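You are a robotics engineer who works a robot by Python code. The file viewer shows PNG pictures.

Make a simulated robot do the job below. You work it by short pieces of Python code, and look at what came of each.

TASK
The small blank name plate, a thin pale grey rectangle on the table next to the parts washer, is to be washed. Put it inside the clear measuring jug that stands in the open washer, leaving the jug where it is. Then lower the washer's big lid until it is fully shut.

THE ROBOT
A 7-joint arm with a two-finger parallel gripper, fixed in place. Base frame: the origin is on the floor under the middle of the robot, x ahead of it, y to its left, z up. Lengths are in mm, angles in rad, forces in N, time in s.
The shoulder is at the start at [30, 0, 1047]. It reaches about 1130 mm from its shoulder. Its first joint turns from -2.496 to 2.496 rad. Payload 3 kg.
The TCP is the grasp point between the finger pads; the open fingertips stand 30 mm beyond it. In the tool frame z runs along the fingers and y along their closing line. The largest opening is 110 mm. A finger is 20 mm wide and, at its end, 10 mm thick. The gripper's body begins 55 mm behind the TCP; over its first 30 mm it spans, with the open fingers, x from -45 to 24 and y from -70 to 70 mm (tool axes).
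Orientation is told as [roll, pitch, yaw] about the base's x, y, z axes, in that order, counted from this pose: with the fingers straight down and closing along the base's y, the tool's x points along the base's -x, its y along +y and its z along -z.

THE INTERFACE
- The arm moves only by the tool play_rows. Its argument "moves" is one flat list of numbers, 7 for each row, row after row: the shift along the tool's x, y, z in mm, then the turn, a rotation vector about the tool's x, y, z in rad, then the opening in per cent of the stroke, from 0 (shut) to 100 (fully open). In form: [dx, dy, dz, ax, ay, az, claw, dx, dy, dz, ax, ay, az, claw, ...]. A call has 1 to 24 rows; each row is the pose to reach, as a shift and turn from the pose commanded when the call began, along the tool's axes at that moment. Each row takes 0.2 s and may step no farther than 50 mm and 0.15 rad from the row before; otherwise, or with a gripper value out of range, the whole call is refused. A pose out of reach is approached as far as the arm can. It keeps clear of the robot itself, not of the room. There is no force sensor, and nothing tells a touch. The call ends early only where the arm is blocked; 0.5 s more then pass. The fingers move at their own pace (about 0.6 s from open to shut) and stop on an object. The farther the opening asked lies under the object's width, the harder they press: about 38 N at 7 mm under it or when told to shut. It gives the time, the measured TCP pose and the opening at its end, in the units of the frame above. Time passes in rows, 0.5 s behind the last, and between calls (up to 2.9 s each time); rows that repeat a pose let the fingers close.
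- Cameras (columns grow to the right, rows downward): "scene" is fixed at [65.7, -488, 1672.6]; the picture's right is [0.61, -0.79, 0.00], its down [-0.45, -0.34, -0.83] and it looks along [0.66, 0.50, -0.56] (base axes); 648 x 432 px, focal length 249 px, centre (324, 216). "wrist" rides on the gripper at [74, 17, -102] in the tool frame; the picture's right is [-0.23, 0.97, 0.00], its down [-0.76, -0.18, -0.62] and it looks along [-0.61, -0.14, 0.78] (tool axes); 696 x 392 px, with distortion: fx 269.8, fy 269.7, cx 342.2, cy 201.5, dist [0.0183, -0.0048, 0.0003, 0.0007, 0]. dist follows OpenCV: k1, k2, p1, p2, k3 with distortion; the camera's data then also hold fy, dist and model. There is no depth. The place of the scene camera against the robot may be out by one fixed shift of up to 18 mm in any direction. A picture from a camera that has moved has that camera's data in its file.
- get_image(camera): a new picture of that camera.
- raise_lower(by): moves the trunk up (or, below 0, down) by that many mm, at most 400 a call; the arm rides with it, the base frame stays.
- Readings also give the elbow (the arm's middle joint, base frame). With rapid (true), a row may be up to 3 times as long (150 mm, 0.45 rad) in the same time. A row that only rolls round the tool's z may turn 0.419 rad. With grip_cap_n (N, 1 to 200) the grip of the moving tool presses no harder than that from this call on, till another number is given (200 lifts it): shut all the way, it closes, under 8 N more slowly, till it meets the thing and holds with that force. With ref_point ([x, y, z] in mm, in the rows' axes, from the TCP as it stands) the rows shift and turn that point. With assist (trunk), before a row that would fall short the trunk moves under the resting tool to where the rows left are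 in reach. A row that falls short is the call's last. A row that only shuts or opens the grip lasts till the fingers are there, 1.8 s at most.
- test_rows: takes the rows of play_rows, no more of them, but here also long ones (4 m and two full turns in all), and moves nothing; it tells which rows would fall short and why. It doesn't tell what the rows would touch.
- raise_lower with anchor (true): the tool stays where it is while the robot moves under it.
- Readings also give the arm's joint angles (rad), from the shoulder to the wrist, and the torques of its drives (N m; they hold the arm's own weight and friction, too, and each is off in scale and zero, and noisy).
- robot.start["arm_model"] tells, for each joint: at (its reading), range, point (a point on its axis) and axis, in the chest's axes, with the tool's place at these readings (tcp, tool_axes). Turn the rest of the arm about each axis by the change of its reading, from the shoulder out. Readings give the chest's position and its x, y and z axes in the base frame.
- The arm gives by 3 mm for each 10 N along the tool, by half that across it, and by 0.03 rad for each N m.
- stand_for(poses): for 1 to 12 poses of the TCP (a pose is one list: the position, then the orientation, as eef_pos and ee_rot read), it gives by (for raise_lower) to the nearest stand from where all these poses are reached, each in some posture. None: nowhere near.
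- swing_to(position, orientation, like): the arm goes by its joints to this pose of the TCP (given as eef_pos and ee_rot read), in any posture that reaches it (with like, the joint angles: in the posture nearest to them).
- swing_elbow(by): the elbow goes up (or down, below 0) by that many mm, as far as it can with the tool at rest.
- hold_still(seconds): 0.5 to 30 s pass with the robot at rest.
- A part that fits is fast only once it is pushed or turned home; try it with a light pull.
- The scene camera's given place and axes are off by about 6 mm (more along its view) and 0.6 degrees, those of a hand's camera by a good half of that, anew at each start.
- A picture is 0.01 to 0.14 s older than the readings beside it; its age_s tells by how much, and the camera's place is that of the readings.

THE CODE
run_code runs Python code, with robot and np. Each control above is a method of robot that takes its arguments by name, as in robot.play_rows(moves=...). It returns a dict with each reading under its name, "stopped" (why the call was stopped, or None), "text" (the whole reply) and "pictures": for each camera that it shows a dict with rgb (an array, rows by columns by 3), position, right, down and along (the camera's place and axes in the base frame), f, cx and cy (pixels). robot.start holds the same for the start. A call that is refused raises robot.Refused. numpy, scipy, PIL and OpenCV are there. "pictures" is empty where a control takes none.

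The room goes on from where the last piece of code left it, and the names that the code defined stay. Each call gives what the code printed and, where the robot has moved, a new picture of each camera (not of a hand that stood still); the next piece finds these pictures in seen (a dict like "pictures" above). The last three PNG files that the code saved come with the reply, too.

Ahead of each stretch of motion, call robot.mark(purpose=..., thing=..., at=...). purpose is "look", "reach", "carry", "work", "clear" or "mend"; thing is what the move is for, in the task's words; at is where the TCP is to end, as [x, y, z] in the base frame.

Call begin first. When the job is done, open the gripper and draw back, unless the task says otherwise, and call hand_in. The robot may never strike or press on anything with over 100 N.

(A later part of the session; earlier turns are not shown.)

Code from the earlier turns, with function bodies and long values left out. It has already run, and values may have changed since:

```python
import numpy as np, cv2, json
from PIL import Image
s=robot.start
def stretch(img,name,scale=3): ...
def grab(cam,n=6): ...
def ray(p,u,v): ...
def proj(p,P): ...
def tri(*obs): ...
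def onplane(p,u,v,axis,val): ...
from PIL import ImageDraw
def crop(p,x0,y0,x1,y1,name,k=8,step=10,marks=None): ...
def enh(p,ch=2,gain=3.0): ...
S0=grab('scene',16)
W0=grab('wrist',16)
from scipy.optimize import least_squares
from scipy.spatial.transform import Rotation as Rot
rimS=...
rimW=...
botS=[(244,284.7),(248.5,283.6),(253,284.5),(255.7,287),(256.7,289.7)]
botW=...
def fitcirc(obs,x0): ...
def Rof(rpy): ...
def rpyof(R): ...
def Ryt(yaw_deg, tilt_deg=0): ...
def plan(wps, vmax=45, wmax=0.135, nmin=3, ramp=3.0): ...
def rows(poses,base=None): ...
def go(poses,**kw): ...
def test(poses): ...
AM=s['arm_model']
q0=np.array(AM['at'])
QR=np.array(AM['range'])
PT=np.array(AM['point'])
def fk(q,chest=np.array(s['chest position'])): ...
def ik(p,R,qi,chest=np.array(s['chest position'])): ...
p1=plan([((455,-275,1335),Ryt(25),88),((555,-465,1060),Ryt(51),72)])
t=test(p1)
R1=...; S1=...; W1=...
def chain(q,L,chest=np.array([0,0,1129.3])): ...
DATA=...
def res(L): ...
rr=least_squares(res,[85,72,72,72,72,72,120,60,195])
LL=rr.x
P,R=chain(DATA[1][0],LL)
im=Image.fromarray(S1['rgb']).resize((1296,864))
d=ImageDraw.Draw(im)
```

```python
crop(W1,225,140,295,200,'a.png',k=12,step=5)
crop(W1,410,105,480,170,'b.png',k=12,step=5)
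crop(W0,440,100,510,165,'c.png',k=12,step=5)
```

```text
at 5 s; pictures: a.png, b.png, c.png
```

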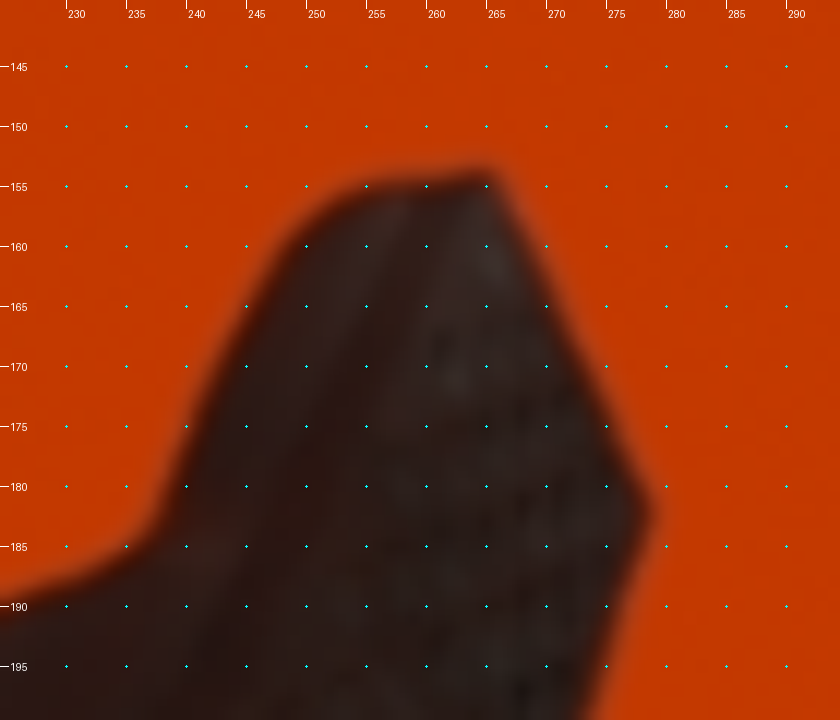

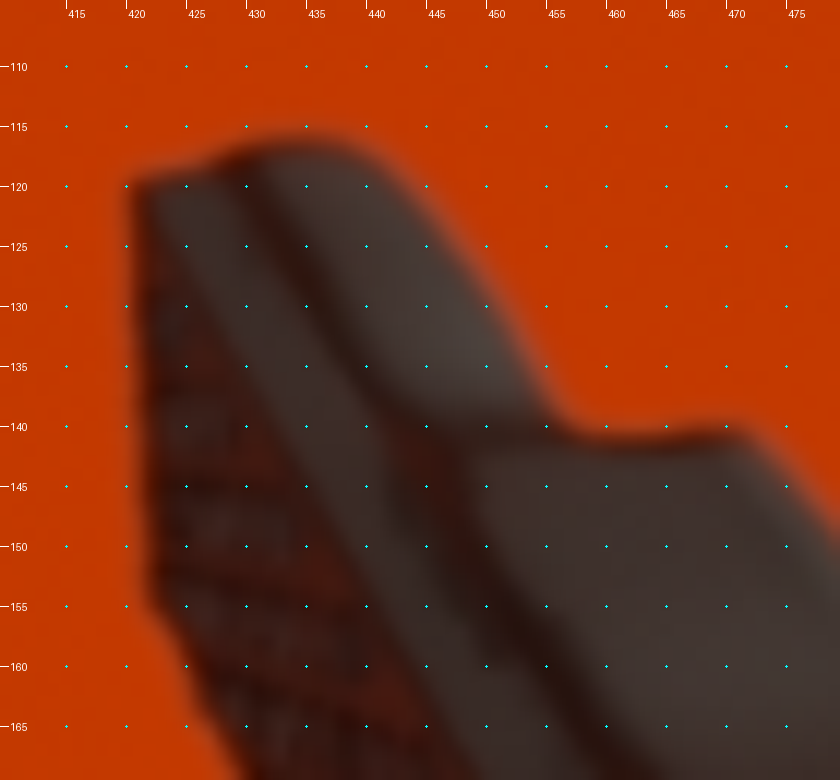

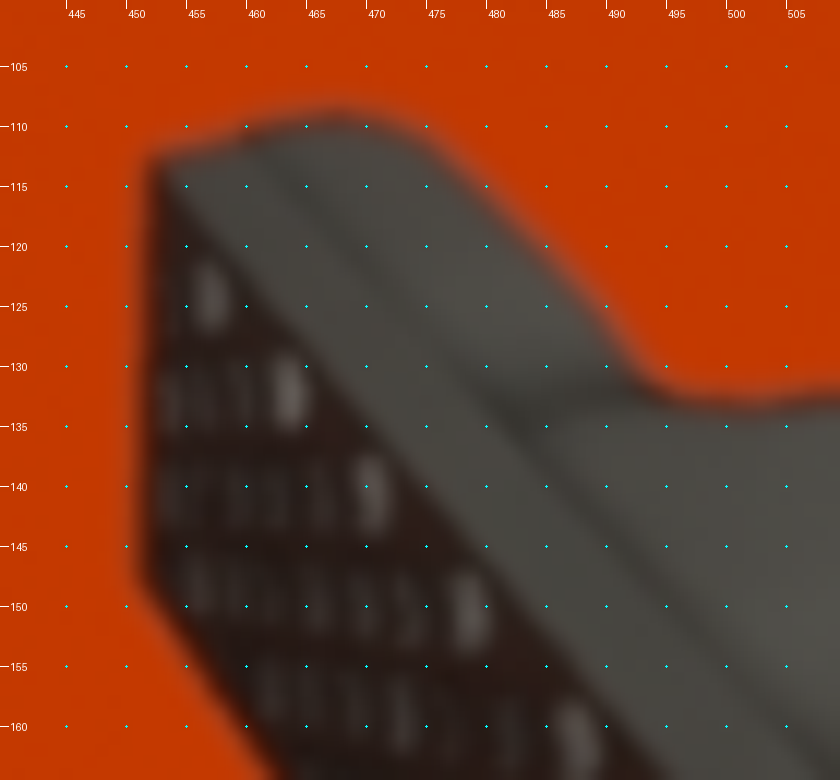

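```python
crop(S1,175,50,330,100,'a.png',k=10,step=5)
crop(W1,0,130,200,290,'b.png',k=6,step=10)
crop(W1,500,0,696,220,'c.png',k=5,step=10)
```

```text
at 5 s; pictures: a.png, b.png, c.png
```

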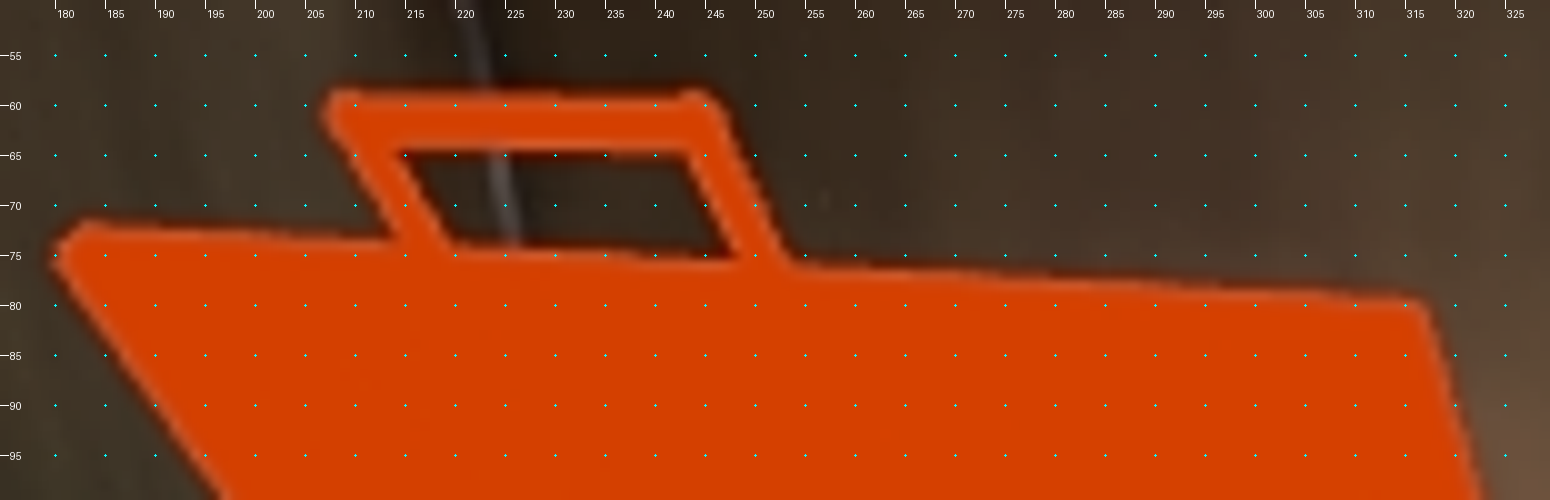

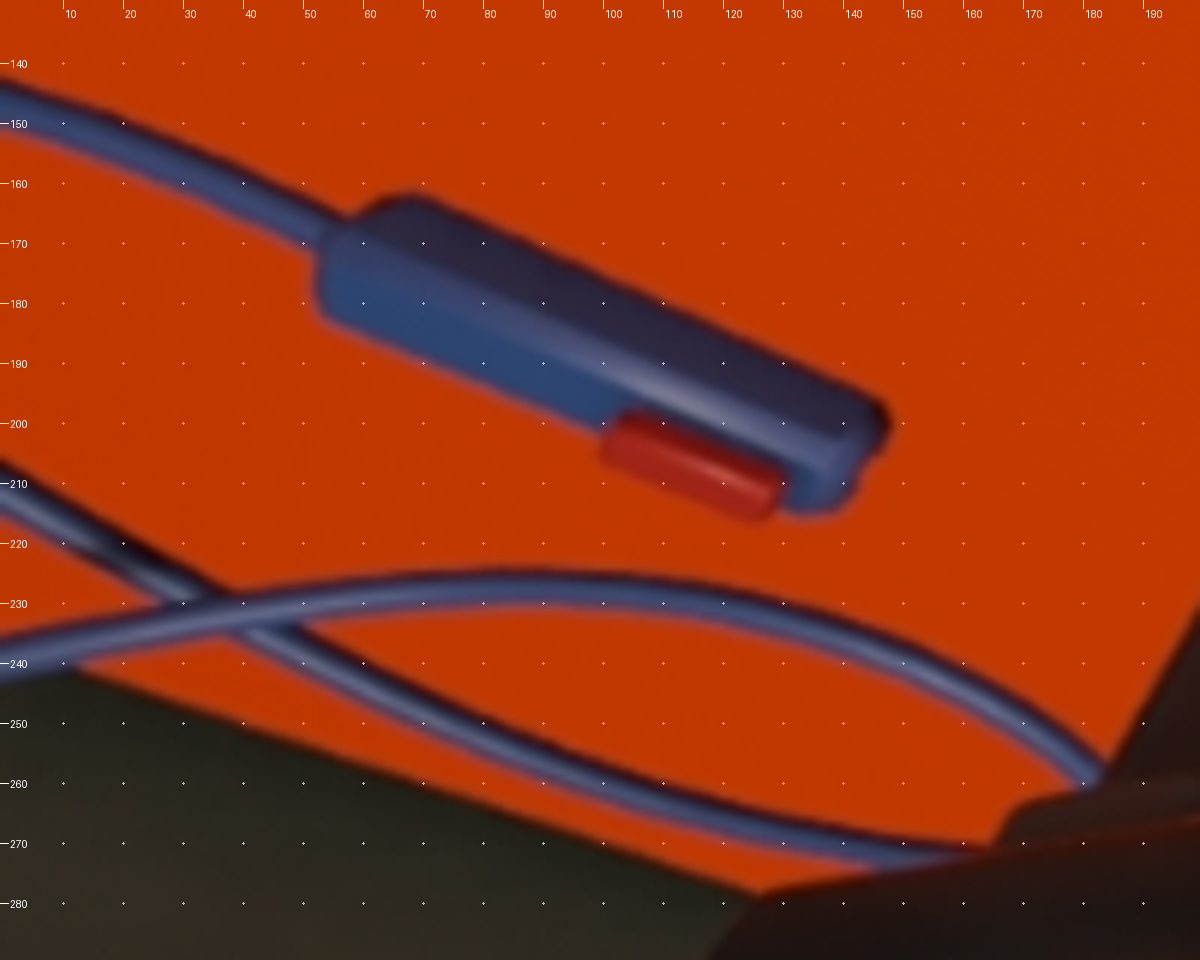

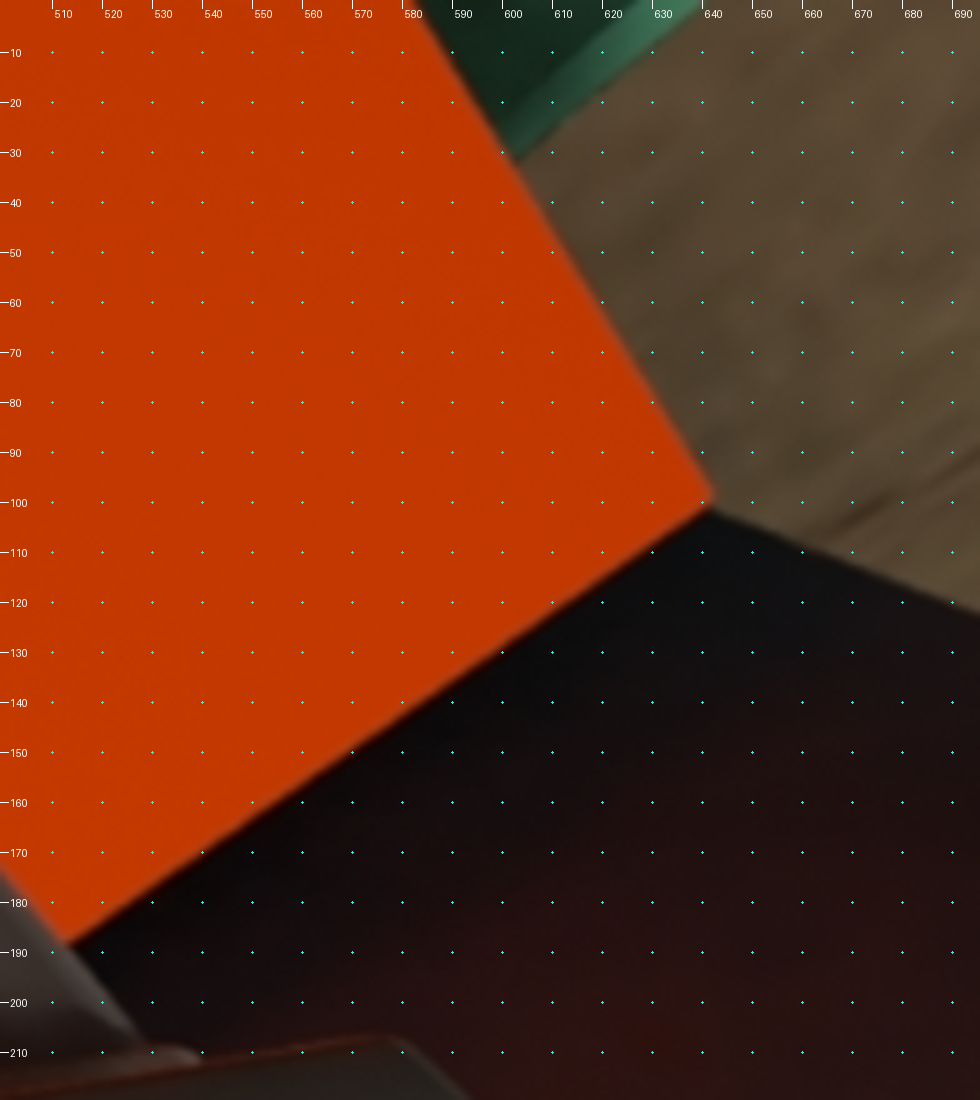

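```python
def camR(p):
    M=np.array([p['right'],p['down'],p['along']],float).T; U,_,V=np.linalg.svd(M); return U@V
for Wk,Rk in ((W0,s),(W1,R1)):
    Rt=Rof(Rk['ee_rot'])
    with np.printoptions(precision=4): print(Rt.T@(Wk['position']-np.array(Rk['eef_pos'])), (Rt.T@camR(Wk)).T)
def edge_pts(p,a,b,ch=2,half=4,n=12,lo=0.15,hi=0.85):
    from scipy.ndimage import map_coordinates
    f=p['f32']; Y=f@np.array([0.299,0.587,0.114]) if ch=='Y' else f[...,ch]
    a=np.array(a,float);b=np.array(b,float);d=(b-a)/np.linalg.norm(b-a);nn=np.array([-d[1],d[0]]);out=[]
    for t in np.linspace(lo,hi,n):
        c=a+t*(b-a); ss=np.linspace(-half,half,8*half+1); v=map_coordinates(Y,[c[1]+ss*nn[1],c[0]+ss*nn[0]],order=1)
        v0=v[:4].mean();v1=v[-4:].mean(); fr=np.clip((v-v0)/(v1-v0),-0.2,1.2)
        k=np.where((fr[:-1]<0.5)&(fr[1:]>=0.5))[0]
        if len(k)==0: continue
        k=k[np.argmin(abs(ss[k]))]; x=ss[k]+(0.5-fr[k])/(fr[k+1]-fr[k])*(ss[1]-ss[0]); out.append(c+x*nn)
    return np.array(out)
pe={'W1':[('e-',edge_pts(W1,(242,40.5),(301.5,25))),('s+',edge_pts(W1,(301.5,25),(325.5,118))),('e+',edge_pts(W1,(325.5,118),(275,129))),('s-',edge_pts(W1,(275,129),(241,40.5)))],
    'W0':[('s+',edge_pts(W0,(186,150),(220,163),half=3,n=6)),('s-',edge_pts(W0,(183,167),(212,178),half=3,n=6)),('e-',edge_pts(W0,(186,150),(183,167),half=2,n=4))],
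    'S':[('s+',edge_pts(S0,(417.5,343),(433.3,372),half=3,n=6)),('s-',edge_pts(S0,(434,339),(451,366.7),half=3,n=6)),('e-',edge_pts(S0,(433.3,372),(451,366.7),half=2,n=4)),('e+',edge_pts(S0,(417.5,343),(434,339),half=2,n=4))]}
VIEWS={'W0':W0,'W1':W1}
Rt=Rof(R1['ee_rot']); MOUNT_R=(Rot.from_matrix([Rof(s['ee_rot']).T@camR(W0),Rt.T@camR(W1)]).mean().as_matrix()); MOUNT_P=np.array([74,17,-102.])
PAR={ # name:(init,sigma or None)
 **{f'wt{i}':(0,3.) for i in range(3)},**{f'wr{i}':(0,0.005) for i in range(3)},
 **{f'st{i}':(0,10.) for i in range(3)},**{f'sr{i}':(0,0.008) for i in range(3)},
 'bx0':(370,None),'bx1':(543,None),'by0':(-160,None),'by1':(23,None),'bz0':(800,None),'bz1':(1177,None),'psi':(0,0.03),
 'px':(595,None),'py':(-511,None),'pz':(853,None),'pth':(0.89,None),'pL':(91,None),'pW':(55,None),'ph':(40,None),
 'jx':(425,None),'jy':(240,None),'jzr':(903,None),'jrr':(63,None),'jzb':(772,None),'jrb':(52,None),
 'fz':(30,1.0),'fx':(10,1.0),'fy':(0,0.7)}
def addview(n):
    for i in range(3): PAR[f'{n}t{i}']=(0,0.7); PAR[f'{n}r{i}']=(0,0.002)
addview('W0');addview('W1')
def corr(p,t,r):
    R=camR(p); q={k:v for k,v in p.items()}; q['position']=np.array(p['position'])+R@t; R=R@Rot.from_rotvec(r).as_matrix()
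    q['right'],q['down'],q['along']=R.T; return q
def V3(x,n): return np.array([x[n+'0'],x[n+'1'],x[n+'2']])
def cams(x):
    C={'S':corr(S0,V3(x,'st'),V3(x,'sr'))}
    for n,p in VIEWS.items(): C[n]=corr(p,V3(x,'wt')+V3(x,n+'t'),V3(x,'wr')+V3(x,n+'r'))
    t=dict(W0); t['position']=MOUNT_P; t['right'],t['down'],t['along']=MOUNT_R.T
    C['T']=corr(t,V3(x,'wt'),V3(x,'wr')); return C
def wz(x,P):
    c,sn=np.cos(x['psi']),np.sin(x['psi']); P=np.array(P,float); d=P[:2]-[370,20]
    return np.array([370+c*d[0]-sn*d[1],20+sn*d[0]+c*d[1],P[2]])
def lined(c,A,B,pts):
    # pixel distance of pts from the 3D line AB
    n=np.cross(np.array(A)-c['position'],np.array(B)-c['position']); n/=np.linalg.norm(n)
    nc=camR(c).T@n; out=[]
    for u,v in pts:
        o,d=ray(c,u,v); d=d/(d@c['along']); out.append((n@d)/np.hypot(nc[0],nc[1])*c['f'])
    return np.array(out)
def circd(c,ctr,r,pts):
    a=np.linspace(0,2*np.pi,181); U=proj(c,np.c_[ctr[0]+r*np.cos(a),ctr[1]+r*np.sin(a),np.full_like(a,ctr[2])]); out=[]
    for q in pts:
        k=np.argmin(np.linalg.norm((U[:-1]+U[1:])/2-q,axis=1)); d=U[k+1]-U[k]; d/=np.linalg.norm(d); e=np.array(q)-U[k]; out.append(d[0]*e[1]-d[1]*e[0])
    return np.array(out)
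FING=[(109.9,[(240.2,158.8),(254.9,186.7),(451.5,112.5),(450.8,148)]),(80.4,[(265.7,153.5),(279.3,182),(420.2,119.5),(421.5,154.3)])]
HOLES={'W0':[(187.3,159.3),(215.5,171)],'W1':[(272.4,40),(298.4,118.5)],'S':[(441,366.8),(427,343)]}
BOX=[('bx0','by1','bz1',{'S':(251,250.3),'W0':(401,52.5)}),('bx0','by0','bz1',{'S':(296.5,277.5),'W0':(250.5,91)}),('bx1','by0','bz1',{'S':(333,244),'W0':(297.5,198)}),('bx1','by1','bz1',{'S':(290.7,223.2),'W0':(411.5,176)}),('bx0','by1','bz0',{'S':(267.7,325.3),'W0':(371.5,17)}),('bx0','by0','bz0',{'S':(304,353.7)}),('bx1','by0','bz0',{'S':(332.5,318.5)})]
RIM={'S':rimS,'W0':rimW}; BOT={'S':botS,'W0':botW}
EXTRA=[]
def resid(x,verbose=False):
    C=cams(x); out={}
    out['prior']=np.array([(x[k]-v[0])/v[1] for k,v in PAR.items() if v[1]])
    o=[]
    for w,L in FING:
        h=w/2+x['fy']; o.append((proj(C['T'],[[x['fx'],-h,x['fz']],[-x['fx'],-h,x['fz']],[x['fx'],h,x['fz']],[-x['fx'],h,x['fz']]])-L).ravel()/0.7)
    out['fing']=np.concatenate(o)
    out['box']=np.concatenate([(proj(C[n],wz(x,[x[a],x[b],x[c]]))[0]-uv)/0.7 for a,b,c,ob in BOX for n,uv in ob.items()])
    e=np.array([np.cos(x['pth']),np.sin(x['pth']),0]); sd=np.array([-e[1],e[0],0]); c=np.array([x['px'],x['py'],x['pz']])
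    for n,L in pe.items():
        o=[]
        for k,pts in L:
            sg=1 if k[1]=='+' else -1
            A=c+sg*e*x['pL']/2 if k[0]=='e' else c+sg*sd*x['pW']/2
            B=A+(sd if k[0]=='e' else e)*20
            o.append(lined(C[n],A,B,pts)/(0.3*np.sqrt(len(pts)/2)))
        out['pl'+n]=np.concatenate(o)
    out['holes']=np.concatenate([(proj(C[n],[c-e*x['ph'],c+e*x['ph']])-L).ravel()/0.5 for n,L in HOLES.items()])
    for n,L in RIM.items(): out['rim'+n]=circd(C[n],[x['jx'],x['jy'],x['jzr']],x['jrr'],L)/0.7
    for n,L in BOT.items(): out['bot'+n]=circd(C[n],[x['jx'],x['jy'],x['jzb']],x['jrb'],L)/0.9
    for f in EXTRA: out.update(f(x,C))
    if verbose:
        for k,v in out.items(): print(k,'rms %.2f max %.2f'%(np.sqrt(np.mean(v**2)),abs(v).max()),end='; ')
        print()
    return np.concatenate(list(out.values()))
X={}
def solve(show=True):
    global X,CC
    ks=list(PAR); x0=np.array([X.get(k,PAR[k][0]) for k in ks],float); sc_=np.array([PAR[k][1] or (0.01 if k in('pth','lth') else 1) for k in ks])
    r=least_squares(lambda v:resid(dict(zip(ks,v))),x0,x_scale=sc_,loss='soft_l1',f_scale=2,max_nfev=30)
    X=dict(zip(ks,r.x)); sd=np.sqrt(np.diag(np.linalg.pinv(r.jac.T@r.jac))); resid(X,True); CC=cams(X)
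    if show: print('  '.join(f'{k}={v:.4g}±{e:.2g}' if abs(v)<10 else f'{k}={v:.1f}±{e:.2g}' for k,v,e in zip(ks,r.x,sd) if not k.startswith('W')))
solve()
```

```text
[  73.6      16.6005 -100.4834] [[-0.2263  0.974   0.0012]
 [-0.7626 -0.1764 -0.6223]
 [-0.606  -0.1418  0.7827]]
[  73.1495   16.764  -101.9905] [[-0.227   0.9739  0.0006]
 [-0.7602 -0.1767 -0.6252]
 [-0.6088 -0.1424  0.7805]]
prior rms 0.63 max 1.98; fing rms 0.36 max 0.63; box rms 0.41 max 0.90; plW1 rms 0.19 max 0.60; plW0 rms 0.70 max 1.92; plS rms 0.35 max 0.91; holes rms 0.63 max 1.05; rimS rms 0.87 max 2.73; rimW0 rms 0.43 max 0.86; botS rms 0.33 max 0.47; botW0 rms 0.37 max 0.87; 
wt0=-0.4906±0.46  wt1=1.771±0.78  wt2=5.948±1.7  wr0=-0.007005±0.003  wr1=-8.97e-05±0.0027  wr2=0.0002718±0.0023  st0=-7.77±4.2  st1=-3.509±4.7  st2=5.651±3.6  sr0=0.002664±0.0053  sr1=0.00331±0.0041  sr2=0.01347±0.0028  bx0=371.0±1.4  bx1=535.8±2.3  by0=-156.7±1.4  by1=19.1±1.2  bz0=818.6±4.6  bz1=1190.7±3.1  psi=0.003106±0.0043  px=599.2±1.4  py=-506.0±1.2  pz=862.4±3.1  pth=0.8707±0.0057  pL=90.5±0.82  pW=61.2±0.59  ph=39.1±0.44  jx=423.5±2.5  jy=222.0±3.4  jzr=943.4±6.8  jrr=59.3±0.79  jzb=800.9±8.6  jrb=49.4±0.84  fz=29.7±0.98  fx=9.661±0.18  fy=0.3443±0.52
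at 5 s; pictures: none, as the robot has not moved
```

```python
def toolR(Rc): return Rc
P_,Rc=chain(np.array(R1['joint angles']),LL); OFF=Rc.T@Rof(R1['ee_rot']); print(np.round(OFF,2).tolist())
def fk2(q,chest=np.array([0.5,-0.3,1129.3])):
    q=np.array(q,float).copy(); P,R=chain(q,LL,chest); return P,R
NRM=np.array([1,3,2,4,1,3,1.])
def ik2(p,R,qi,chest=np.array([0.5,-0.3,1129.3]),fix3=None,w=None):
    w=np.ones(7) if w is None else w
    def res(q):
        P,Rr=fk2(q,chest); return np.r_[P[-1]-p,300*Rot.from_matrix(Rr.T@R).as_rotvec(),0.3*(q-qi)*w,0 if fix3 is None else 1000*(q[2]-fix3)]
    r=least_squares(res,np.clip(qi,QR[:,0]+1e-4,QR[:,1]-1e-4),bounds=(QR[:,0],QR[:,1])); return r.x,np.linalg.norm(r.fun[:6])
def dense(P,n=6): return np.concatenate([np.linspace(P[i],P[i+1],n) for i in range(len(P)-1)])
def boxdist(P,lo=(371,-157,818),hi=(536,19,1191)):
    D=dense(P); return np.linalg.norm(np.maximum(np.maximum(np.array(lo)-D,D-np.array(hi)),0),axis=1).min()
print(rpyof(fk2(R1['joint angles'])[1]), fk2(q0)[1].round(2).tolist(), Rof(s['ee_rot']).round(2).tolist())
q1=np.array(R1['joint angles'])
e=np.array([np.cos(X['pth']),np.sin(X['pth']),0]); pc=np.array([X['px'],X['py'],X['pz']])
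print('now',boxdist(fk2(q1)[0]))
for al in (0,15,25,35):
    R=Ryt(50,-al); g=pc-26*e+[0,0,-3]; tcp=g-30*R[:,2]
    print('alpha',al,tcp,R[:,2]); test([((578,-520,950),Ryt(50,-al),72),(tcp,R,72)])
    for f3 in (None,0.3,0.2,0.1,0,-0.1):
        q,er=ik2(tcp,R,q1,fix3=f3)
        with np.printoptions(precision=2): print('   ',f3,q,round(er,1),round(boxdist(fk2(q)[0])))
```

```text
[[1.0, 0.0, 0.0], [-0.0, 1.0, 0.0], [-0.0, -0.0, 1.0]]
[-0.   0.   0.9] [[-1.0, 0.0, 0.0], [0.0, 1.0, 0.0], [-0.0, 0.0, -1.0]] [[-1.0, 0.0, 0.0], [0.0, 1.0, 0.0], [0.0, 0.0, -1.0]]
now 152.16909073670004
alpha 0 [ 582.5 -525.8  889.4] [ 0.  0. -1.]
2 every row is in reach
    None [ 0.52  0.58  0.17 -0.06  0.06  0.55 -1.72] 0.0 84
    0.3 [ 0.35  0.63  0.3  -0.12  0.18  0.58 -1.76] 10.0 65
    0.2 [ 0.48  0.61  0.2  -0.11  0.11  0.58 -1.72] 0.8 81
    0.1 [ 0.62  0.56  0.1  -0.02  0.02  0.51 -1.69] 0.0 99
    0 [ 0.76  0.55  0.   -0.   -0.    0.5  -1.63] 0.0 123
    -0.1 [ 0.91  0.56 -0.1  -0.02 -0.02  0.51 -1.58] 0.0 144
alpha 15 [ 577.5 -531.8  888.4] [ 0.2  0.2 -1. ]
2 every row is in reach
    None [ 0.8   0.61  0.05 -0.09  0.29  0.58 -1.73] 0.0 149
    0.3 [ 0.46  0.63  0.3  -0.11  0.44  0.6  -1.82] 15.1 100
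    0.2 [ 0.59  0.62  0.2  -0.1   0.37  0.59 -1.79] 6.3 118
    0.1 [ 0.73  0.61  0.1  -0.1   0.31  0.59 -1.75] 1.1 138
    0 [ 0.87  0.6   0.   -0.08  0.26  0.57 -1.71] 0.0 160
    -0.1 [ 1.01  0.61 -0.1  -0.1   0.21  0.58 -1.66] 2.2 182
alpha 25 [ 574.3 -535.5  886.6] [ 0.3  0.3 -0.9]
2 would fall short: row 2 (row 2: the arm can't take that pose from this posture; short by 44.0 mm and 0.0 rad; no clear posture reaches the last pose from here; it does with the tool turned by [-0.157, -0.175, -0.105] rad about the base axes; with assist the robot looks for a place from which the rows are in reach)
    None [ 0.91  0.61  0.02 -0.1   0.44  0.59 -1.76] 7.4 178
    0.3 [ 0.53  0.63  0.3  -0.11  0.61  0.6  -1.85] 21.8 121
    0.2 [ 0.66  0.62  0.2  -0.1   0.54  0.6  -1.82] 13.4 139
    0.1 [ 0.8   0.62  0.1  -0.1   0.48  0.59 -1.79] 8.6 161
    0 [ 0.94  0.61  0.   -0.1   0.43  0.59 -1.75] 7.5 183
    -0.1 [ 1.08  0.62 -0.1  -0.1   0.38  0.58 -1.7 ] 10.3 205
alpha 35 [ 571.4 -539.   884. ] [ 0.4  0.4 -0.8]
2 would fall short: row 1, 2 (row 1: the arm can't take that pose from this posture; short by 7.0 mm and 0.035 rad; no clear posture reaches the last pose from here; it does with the tool turned by [-0.14, -0.157, -0.157] rad about the base axes; with assist the robot looks for a place from which the rows are in reach)
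    None [ 0.96  0.62  0.03 -0.09  0.61  0.59 -1.8 ] 17.4 197
    0.3 [ 0.59  0.64  0.3  -0.1   0.78  0.61 -1.88] 30.9 138
    0.2 [ 0.73  0.63  0.2  -0.09  0.71  0.6  -1.86] 22.8 158
    0.1 [ 0.87  0.63  0.1  -0.09  0.65  0.6  -1.83] 18.3 180
    0 [ 1.    0.62  0.   -0.09  0.59  0.59 -1.79] 17.6 204
    -0.1 [ 1.14  0.63 -0.1  -0.09  0.54  0.58 -1.75] 20.6 226
at 5 s; pictures: scene, wrist
```

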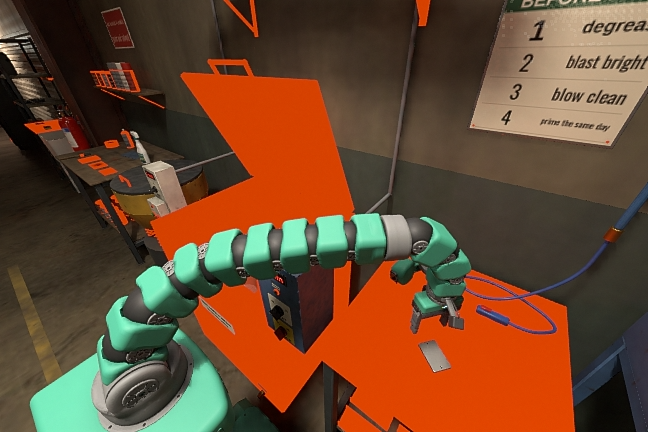

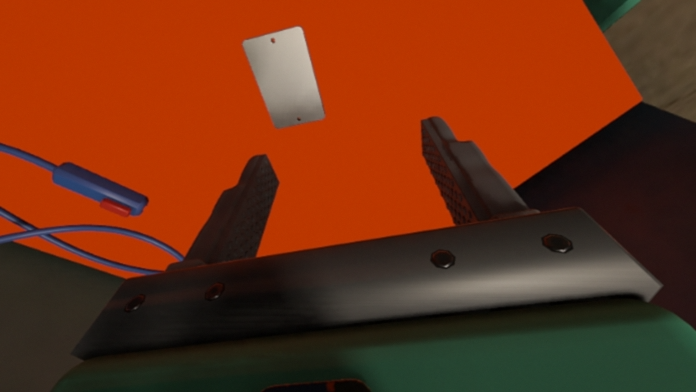

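```python
p2=plan([((579,-524,945),Ryt(49.9),72)],vmax=35)
t=test(p2)
if 'every row' in t['text']:
    R2=go(p2)
    S2=grab('scene',8); W2=grab('wrist',12)
    P,_=fk2(R2['joint angles'],np.array(R2['chest position'])); print('fk',P[-1],P[9],'box dist',boxdist(P))
    crop(W2,230,40,470,260,'a.png',k=6,step=10)
```

```text
7 every row is in reach
t: 6.4
eef_pos: [578.7, -524.6, 944.7]
ee_rot: [-0.001, 0.005, 0.874]
width: 80.4
joint angles: [0.445, 0.559, 0.22, -0.058, 0.04, 0.567, -1.751]
joint torques: [0.5, -22.59, 0.14, -8.1, 0.0, 0.55, 0.0]
elbow: [426.6, -340.7, 1214.0]
joints allow a turn about the tool's z of: [4.712, -1.396]
trunk travel left (down, up): [-425.0, 65.0]
chest position: [0.7, 0.7, 1138.6]
chest axes: [[1.0, 0.0, -0.0006], [0.0, 1.0, -0.0001], [0.0006, 0.0001, 1.0]]
cmd [ 579. -524.  945.] [0.    0.    0.871] stopped None
fk [ 578.9 -524.9  945.6] [ 427.3 -340.  1214.7] box dist 75.25581281309904
at 6 s; pictures: scene, wrist, a.png
```

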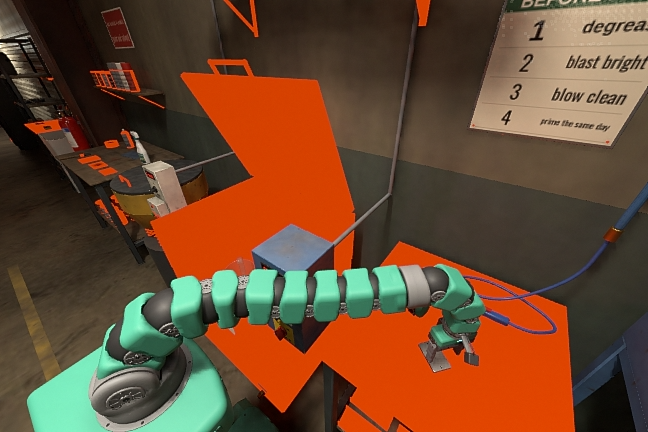

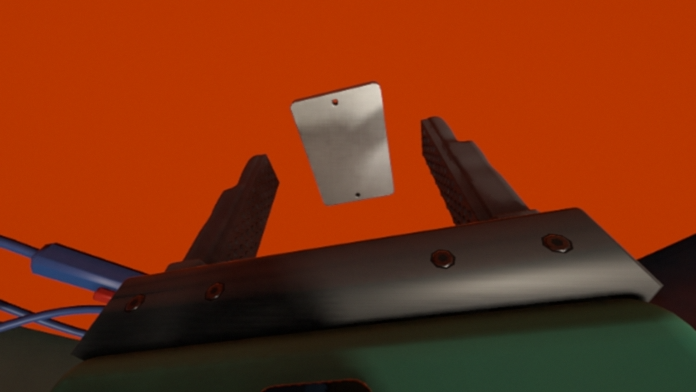

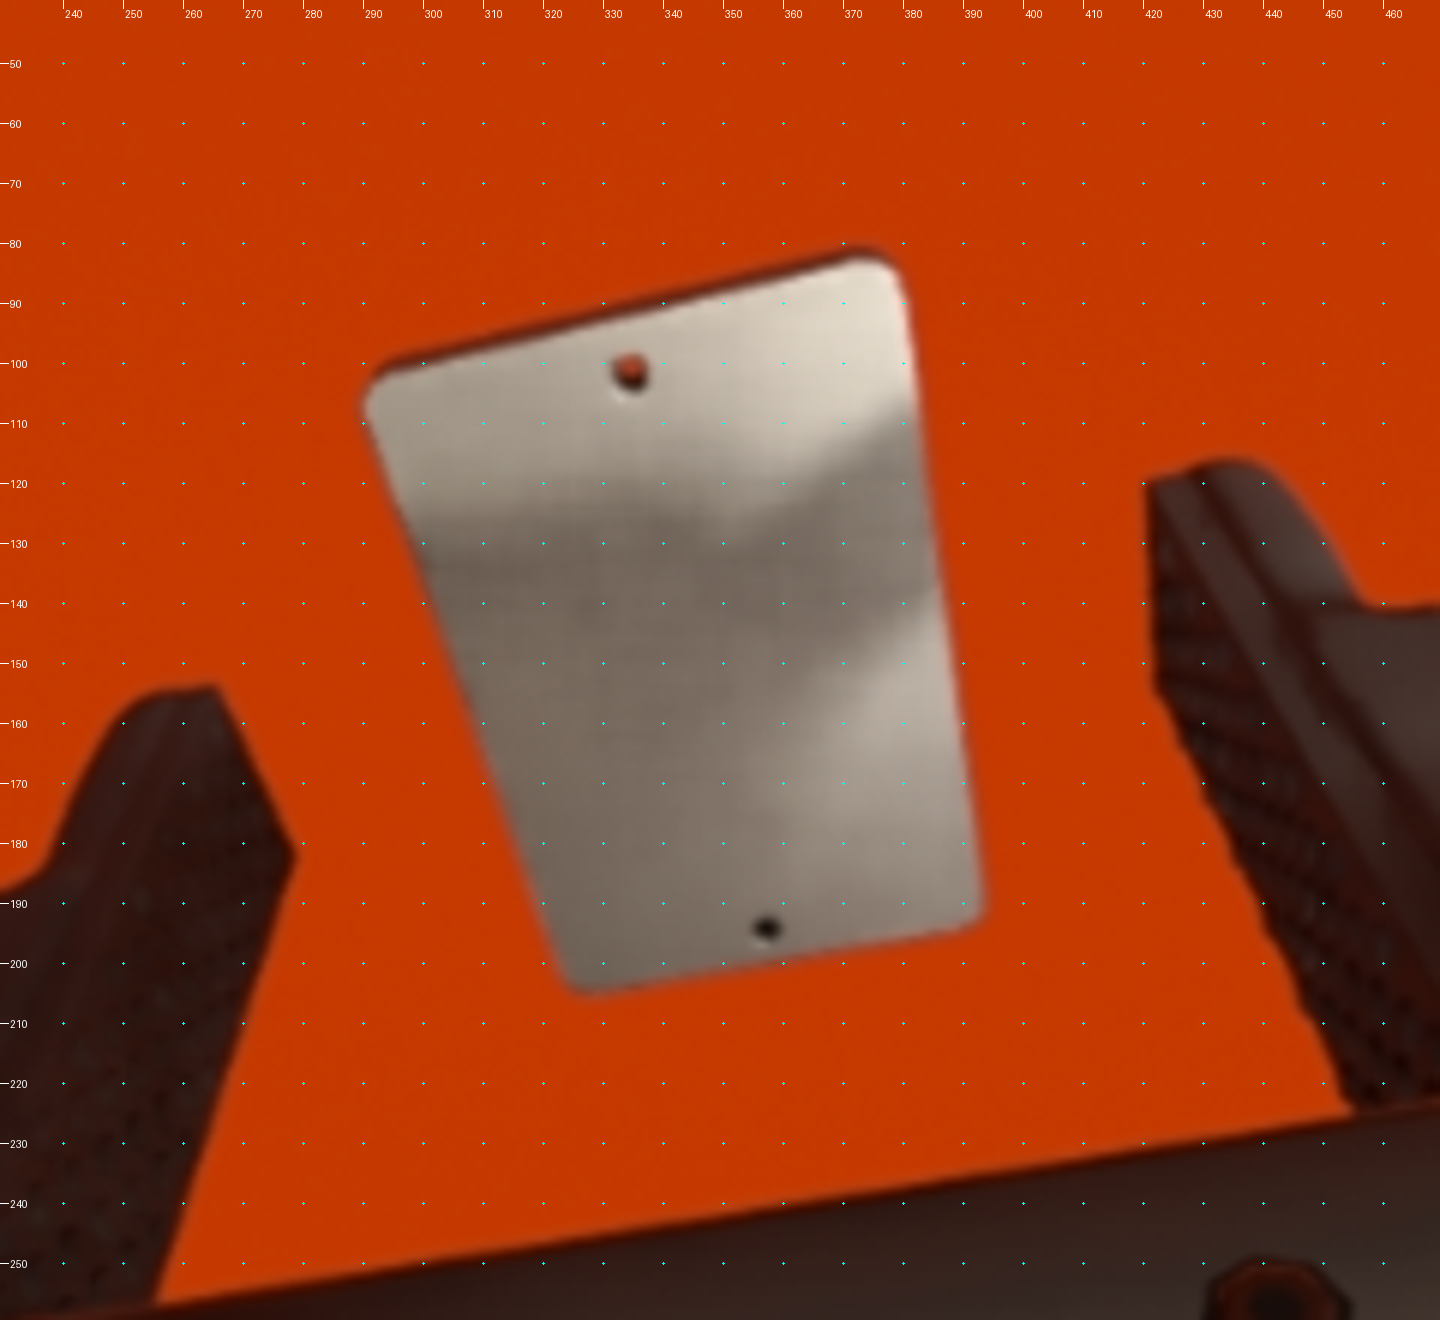

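```python
VIEWS['W2']=W2; addview('W2')
pe['W2']=[('e-',edge_pts(W2,(289,103),(379,81.5))),('s+',edge_pts(W2,(379,81.5),(394,193))),('e+',edge_pts(W2,(394,193),(325,206))),('s-',edge_pts(W2,(325,206),(288.5,103)))]
HOLES['W2']=[(334.5,101.5),(357.3,194.2)]
solve()
from scipy.ndimage import map_coordinates
a=np.array([300,100.]);b=np.array([365,84.6]);d=(b-a)/np.linalg.norm(b-a);nn=np.array([-d[1],d[0]])
ss=np.arange(-6,6.1,0.5)
pr=np.array([[np.mean([map_coordinates(W2['f32'][...,c],[[ (a+t*(b-a)+x*nn)[1]],[(a+t*(b-a)+x*nn)[0]]],order=1)[0] for t in np.linspace(0,0.6,30)]) for c in range(3)] for x in ss])
print(np.c_[ss,pr])
crop(S2,160,210,400,370,'a.png',k=6,step=10)
crop(W2,322,85,348,112,'b.png',k=30,step=2)
```

```text
prior rms 0.59 max 1.95; fing rms 0.37 max 0.63; box rms 0.42 max 0.90; plW1 rms 0.16 max 0.58; plW0 rms 0.73 max 1.96; plS rms 0.40 max 0.99; plW2 rms 0.21 max 0.65; holes rms 0.64 max 1.11; rimS rms 0.86 max 2.70; rimW0 rms 0.43 max 0.86; botS rms 0.31 max 0.45; botW0 rms 0.37 max 0.88; 
wt0=-0.6669±0.42  wt1=1.82±0.76  wt2=5.836±1.7  wr0=-0.006788±0.0027  wr1=0.000974±0.0024  wr2=0.0004544±0.0022  st0=-7.875±4.2  st1=-3.456±4.7  st2=5.419±3.4  sr0=0.002925±0.0053  sr1=0.003013±0.0041  sr2=0.01382±0.0026  bx0=370.9±1.4  bx1=535.6±2.3  by0=-156.4±1.3  by1=19.5±1.1  bz0=818.7±4.5  bz1=1190.8±3.1  psi=0.003233±0.0043  px=599.8±0.99  py=-505.6±0.83  pz=861.2±2.2  pth=0.8705±0.0041  pL=90.8±0.6  pW=61.1±0.44  ph=39.4±0.32  jx=423.3±2.5  jy=222.8±3.3  jzr=943.3±6.8  jrr=59.4±0.78  jzb=801.1±8.6  jrb=49.4±0.83  fz=29.8±0.98  fx=9.67±0.18  fy=0.3801±0.52
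[[ -6.  197.9  57.9   0.3]
 [ -5.5 197.7  58.    0.6]
 [ -5.  197.3  58.3   1.4]
 [ -4.5 196.2  58.8   3.3]
 [ -4.  193.7  59.5   6.2]
 [ -3.5 188.4  59.4   9.8]
 [ -3.  178.8  57.6  13. ]
 [ -2.5 163.6  52.7  14.2]
 [ -2.  144.8  46.1  14.1]
 [ -1.5 126.8  41.6  15.5]
 [ -1.  114.4  42.8  21.8]
 [ -0.5 112.6  54.2  36.7]
 [  0.  121.6  75.4  60.1]
 [  0.5 139.3 103.8  89.5]
 [  1.  159.8 133.  118.9]
 [  1.5 174.6 154.3 140.2]
 [  2.  180.9 165.  150.6]
 [  2.5 181.5 168.2 153.5]
 [  3.  180.  168.1 153.3]
 [  3.5 178.2 166.9 152.1]
 [  4.  176.9 165.8 150.9]
 [  4.5 175.9 164.7 149.8]
 [  5.  175.1 163.5 148.7]
 [  5.5 174.4 162.1 147.3]
 [  6.  173.3 160.  145.3]]
at 6 s; pictures: a.png, b.png
```

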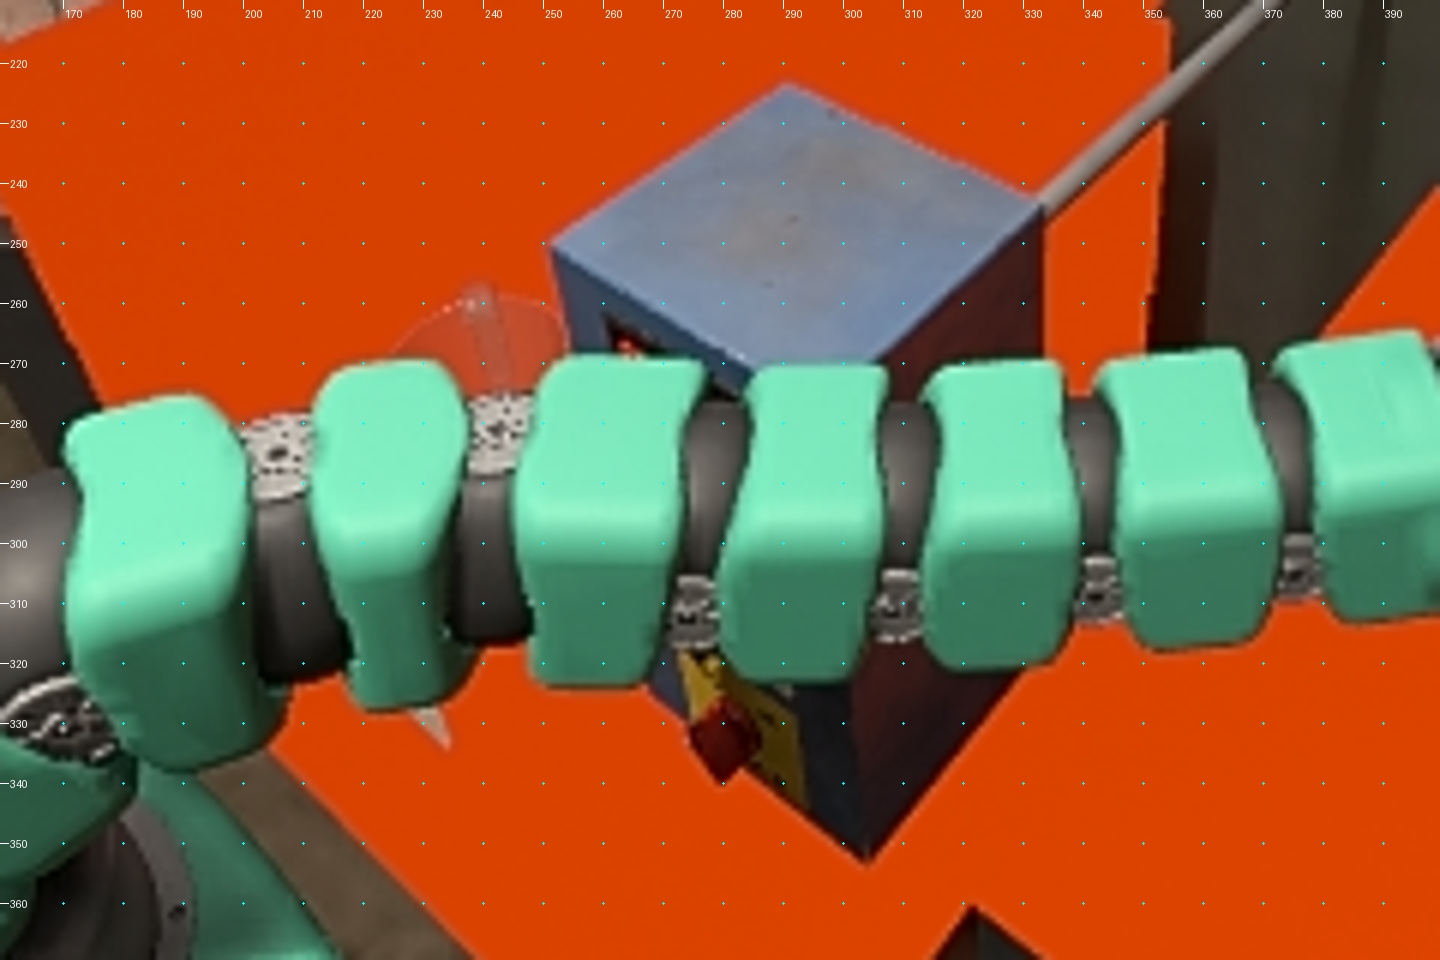

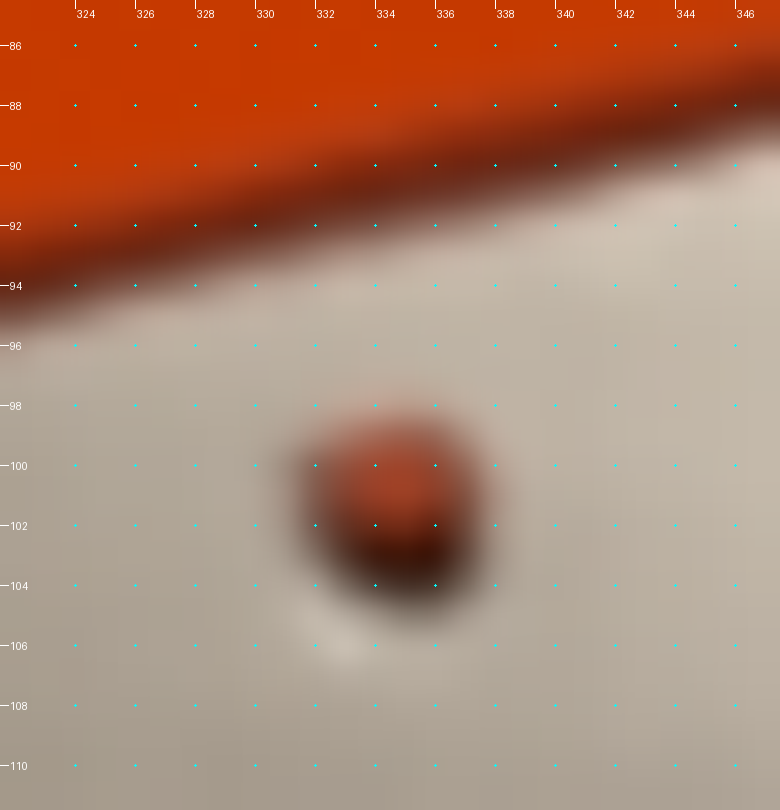

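```python
e=np.array([np.cos(X['pth']),np.sin(X['pth']),0]); pc=np.array([X['px'],X['py'],X['pz']]); yawP=np.degrees(X['pth'])
ZT=X['pz']-5
def gpose(al,h,sx=-34,g=70):
    R=Ryt(yawP,-al); c=pc+sx*e; c[2]=ZT+h
    return (c-R@np.array([10,0,30.]),R,g)
ch=np.array(R2['chest position']); q2=np.array(R2['joint angles'])
for al in (15,18,20,22):
    pp=plan([gpose(al*0.9,18),gpose(al,0)],vmax=18,wmax=0.08,ramp=2.5)
    print(al,pp[-1][0]); test(pp)
    q=q2.copy(); o=[]
    for p,R,g in pp:
        q,er=ik2(p,R,q,ch); o.append((round(er,1),round(boxdist(fk2(q,ch)[0]))))
    print(o,np.round(q,2).tolist())
# finger profile on the camera side
T=CC['T']
for uv,w in (((471,140.5),80.4),((456,140.5),80.4),((440,117.5),80.4),((512,132.5),109.9),((494,132.5),109.9),((528,209),80.4),((590,203),109.9)):
    P=onplane(T,*uv,0,10); print(uv,P,P[1]-w/2)
```

```text
15 [ 579.1 -530.1  887.8]
6 every row is in reach
[(np.float64(0.0), 81), (np.float64(0.0), 92), (np.float64(0.0), 110), (np.float64(0.0), 133), (np.float64(0.0), 153), (np.float64(0.6), 156)] [0.85, 0.61, 0.01, -0.1, 0.27, 0.58, -1.71]
18 [ 578.  -531.4  887.8]
7 would fall short: row 7 (row 7: the arm can't take that pose from this posture; short by 6.0 mm and 0.017 rad; the last pose is in reach with the trunk moved by -50.0 mm; with assist the robot looks for a place from which the rows are in reach)
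[(np.float64(0.0), 81), (np.float64(0.0), 91), (np.float64(0.0), 106), (np.float64(0.0), 124), (np.float64(0.4), 159), (np.float64(2.0), 161), (np.float64(2.6), 162)] [0.87, 0.61, 0.02, -0.1, 0.32, 0.58, -1.72]
20 [ 577.3 -532.2  887.8]
7 would fall short: row 6, 7 (row 6: the arm can't take that pose from this posture; short by 13.0 mm and 0.035 rad; the last pose is in reach with the trunk moved by -50.0 mm; with assist the robot looks for a place from which the rows are in reach)
[(np.float64(0.0), 81), (np.float64(0.0), 92), (np.float64(0.0), 108), (np.float64(0.0), 129), (np.float64(1.4), 162), (np.float64(3.3), 166), (np.float64(4.1), 167)] [0.88, 0.62, 0.02, -0.1, 0.36, 0.58, -1.73]
22 [ 576.6 -533.1  887.8]
8 would fall short: row 6, 7, 8 (row 6: the arm can't take that pose from this posture; short by 7.0 mm and 0.035 rad; no clear posture reaches the last pose from here; it does with the tool turned by [-0.157, -0.192, -0.105] rad about the base axes; with assist the robot looks for a place from which the rows are in reach)
[(np.float64(0.0), 81), (np.float64(0.0), 90), (np.float64(0.0), 105), (np.float64(0.0), 121), (np.float64(0.0), 147), (np.float64(3.1), 167), (np.float64(4.9), 170), (np.float64(5.7), 171)] [0.89, 0.62, 0.02, -0.1, 0.39, 0.58, -1.74]
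(471, 140.5) [10.  53.9  0.4] 13.742007481055744
(456, 140.5) [10.  49.   2.7] 8.755395429948557
(440, 117.5) [10.  49.2 26.7] 8.983636915295392
(512, 132.5) [10.  69.   0.2] 14.032914612402806
(494, 132.5) [10.  63.6  2.9] 8.610038504750797
(528, 209) [ 10.   54.1 -41.5] 13.900758397951392
(590, 203) [ 10.   68.5 -42.8] 13.51883718235699
at 6 s; pictures: scene, wrist
```

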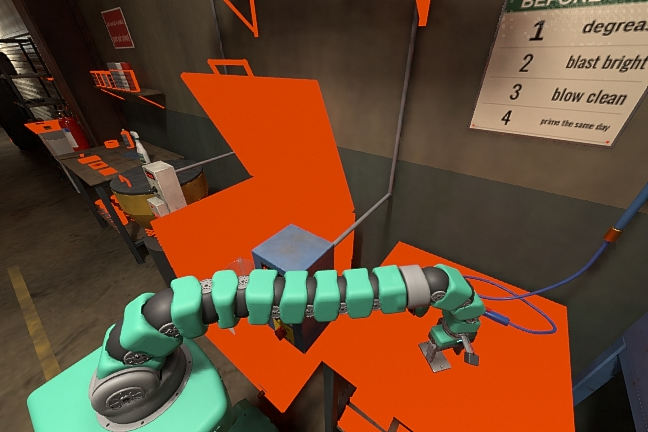

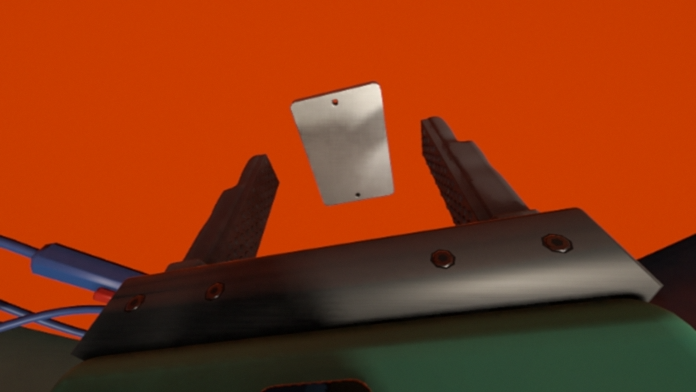

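```python
sd=np.array([-e[1],e[0],0])
def gp(al,h,sh=3,sx=-34,g=72):
    p,R,g=gpose(al,h,sx,g); return (p+sh*sd,R,g)
p3=plan([gp(13,20),gp(15,0.5)],vmax=16,wmax=0.07,ramp=2.5)
for p,R,g in p3: print(p,np.degrees(rpyof(R)))
t=test(p3)
if 'every row' in t['text']:
    robot.mark(purpose="reach",thing="name plate",at=[float(v) for v in p3[-1][0]])
    R3=go(p3)
    S3=grab('scene',8); W3=grab('wrist',12)
    P,_=fk2(R3['joint angles'],np.array(R3['chest position'])); print('fk',P[-1],P[9],'box dist',boxdist(P))
    crop(W3,230,80,470,270,'a.png',k=6,step=10)
```

```text
[ 578.9 -524.3  942.6] [-0.  -1.1 49.9]
[ 578.6 -525.   937. ] [-0.  -3.7 49.9]
[ 578.3 -525.9  928.3] [-0.  -7.3 49.9]
[ 577.9 -526.7  917.3] [ -0.  -10.9  49.9]
[ 577.3 -527.6  903.1] [  0.  -13.6  49.9]
[ 576.9 -528.   892.8] [  0.  -14.6  49.9]
[ 576.8 -528.2  888.3] [  0.  -15.   49.9]
7 every row is in reach
t: 8.1
eef_pos: [574.8, -529.6, 890.4]
ee_rot: [0.0, -0.257, 0.873]
width: 80.4
joint angles: [0.761, 0.579, 0.075, -0.049, 0.278, 0.55, -1.768]
joint torques: [-0.12, -14.63, -0.79, 1.57, 0.53, 0.39, 0.04]
elbow: [379.5, -402.8, 1174.2]
joints allow a turn about the tool's z of: [4.712, -1.222]
trunk travel left (down, up): [-434.0, 56.0]
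chest position: [0.9, 1.1, 1135.5]
chest axes: [[1.0, 0.0, -0.0005], [0.0, 1.0, 0.0], [0.0005, 0.0, 1.0]]
cmd [ 576.773 -528.186  888.269] [ 0.    -0.262  0.87 ] stopped None
fk [ 577.3 -528.8  894.5] [ 381.7 -399.5 1176. ] box dist 140.3130399840198
at 8 s; pictures: scene, wrist, a.png
```

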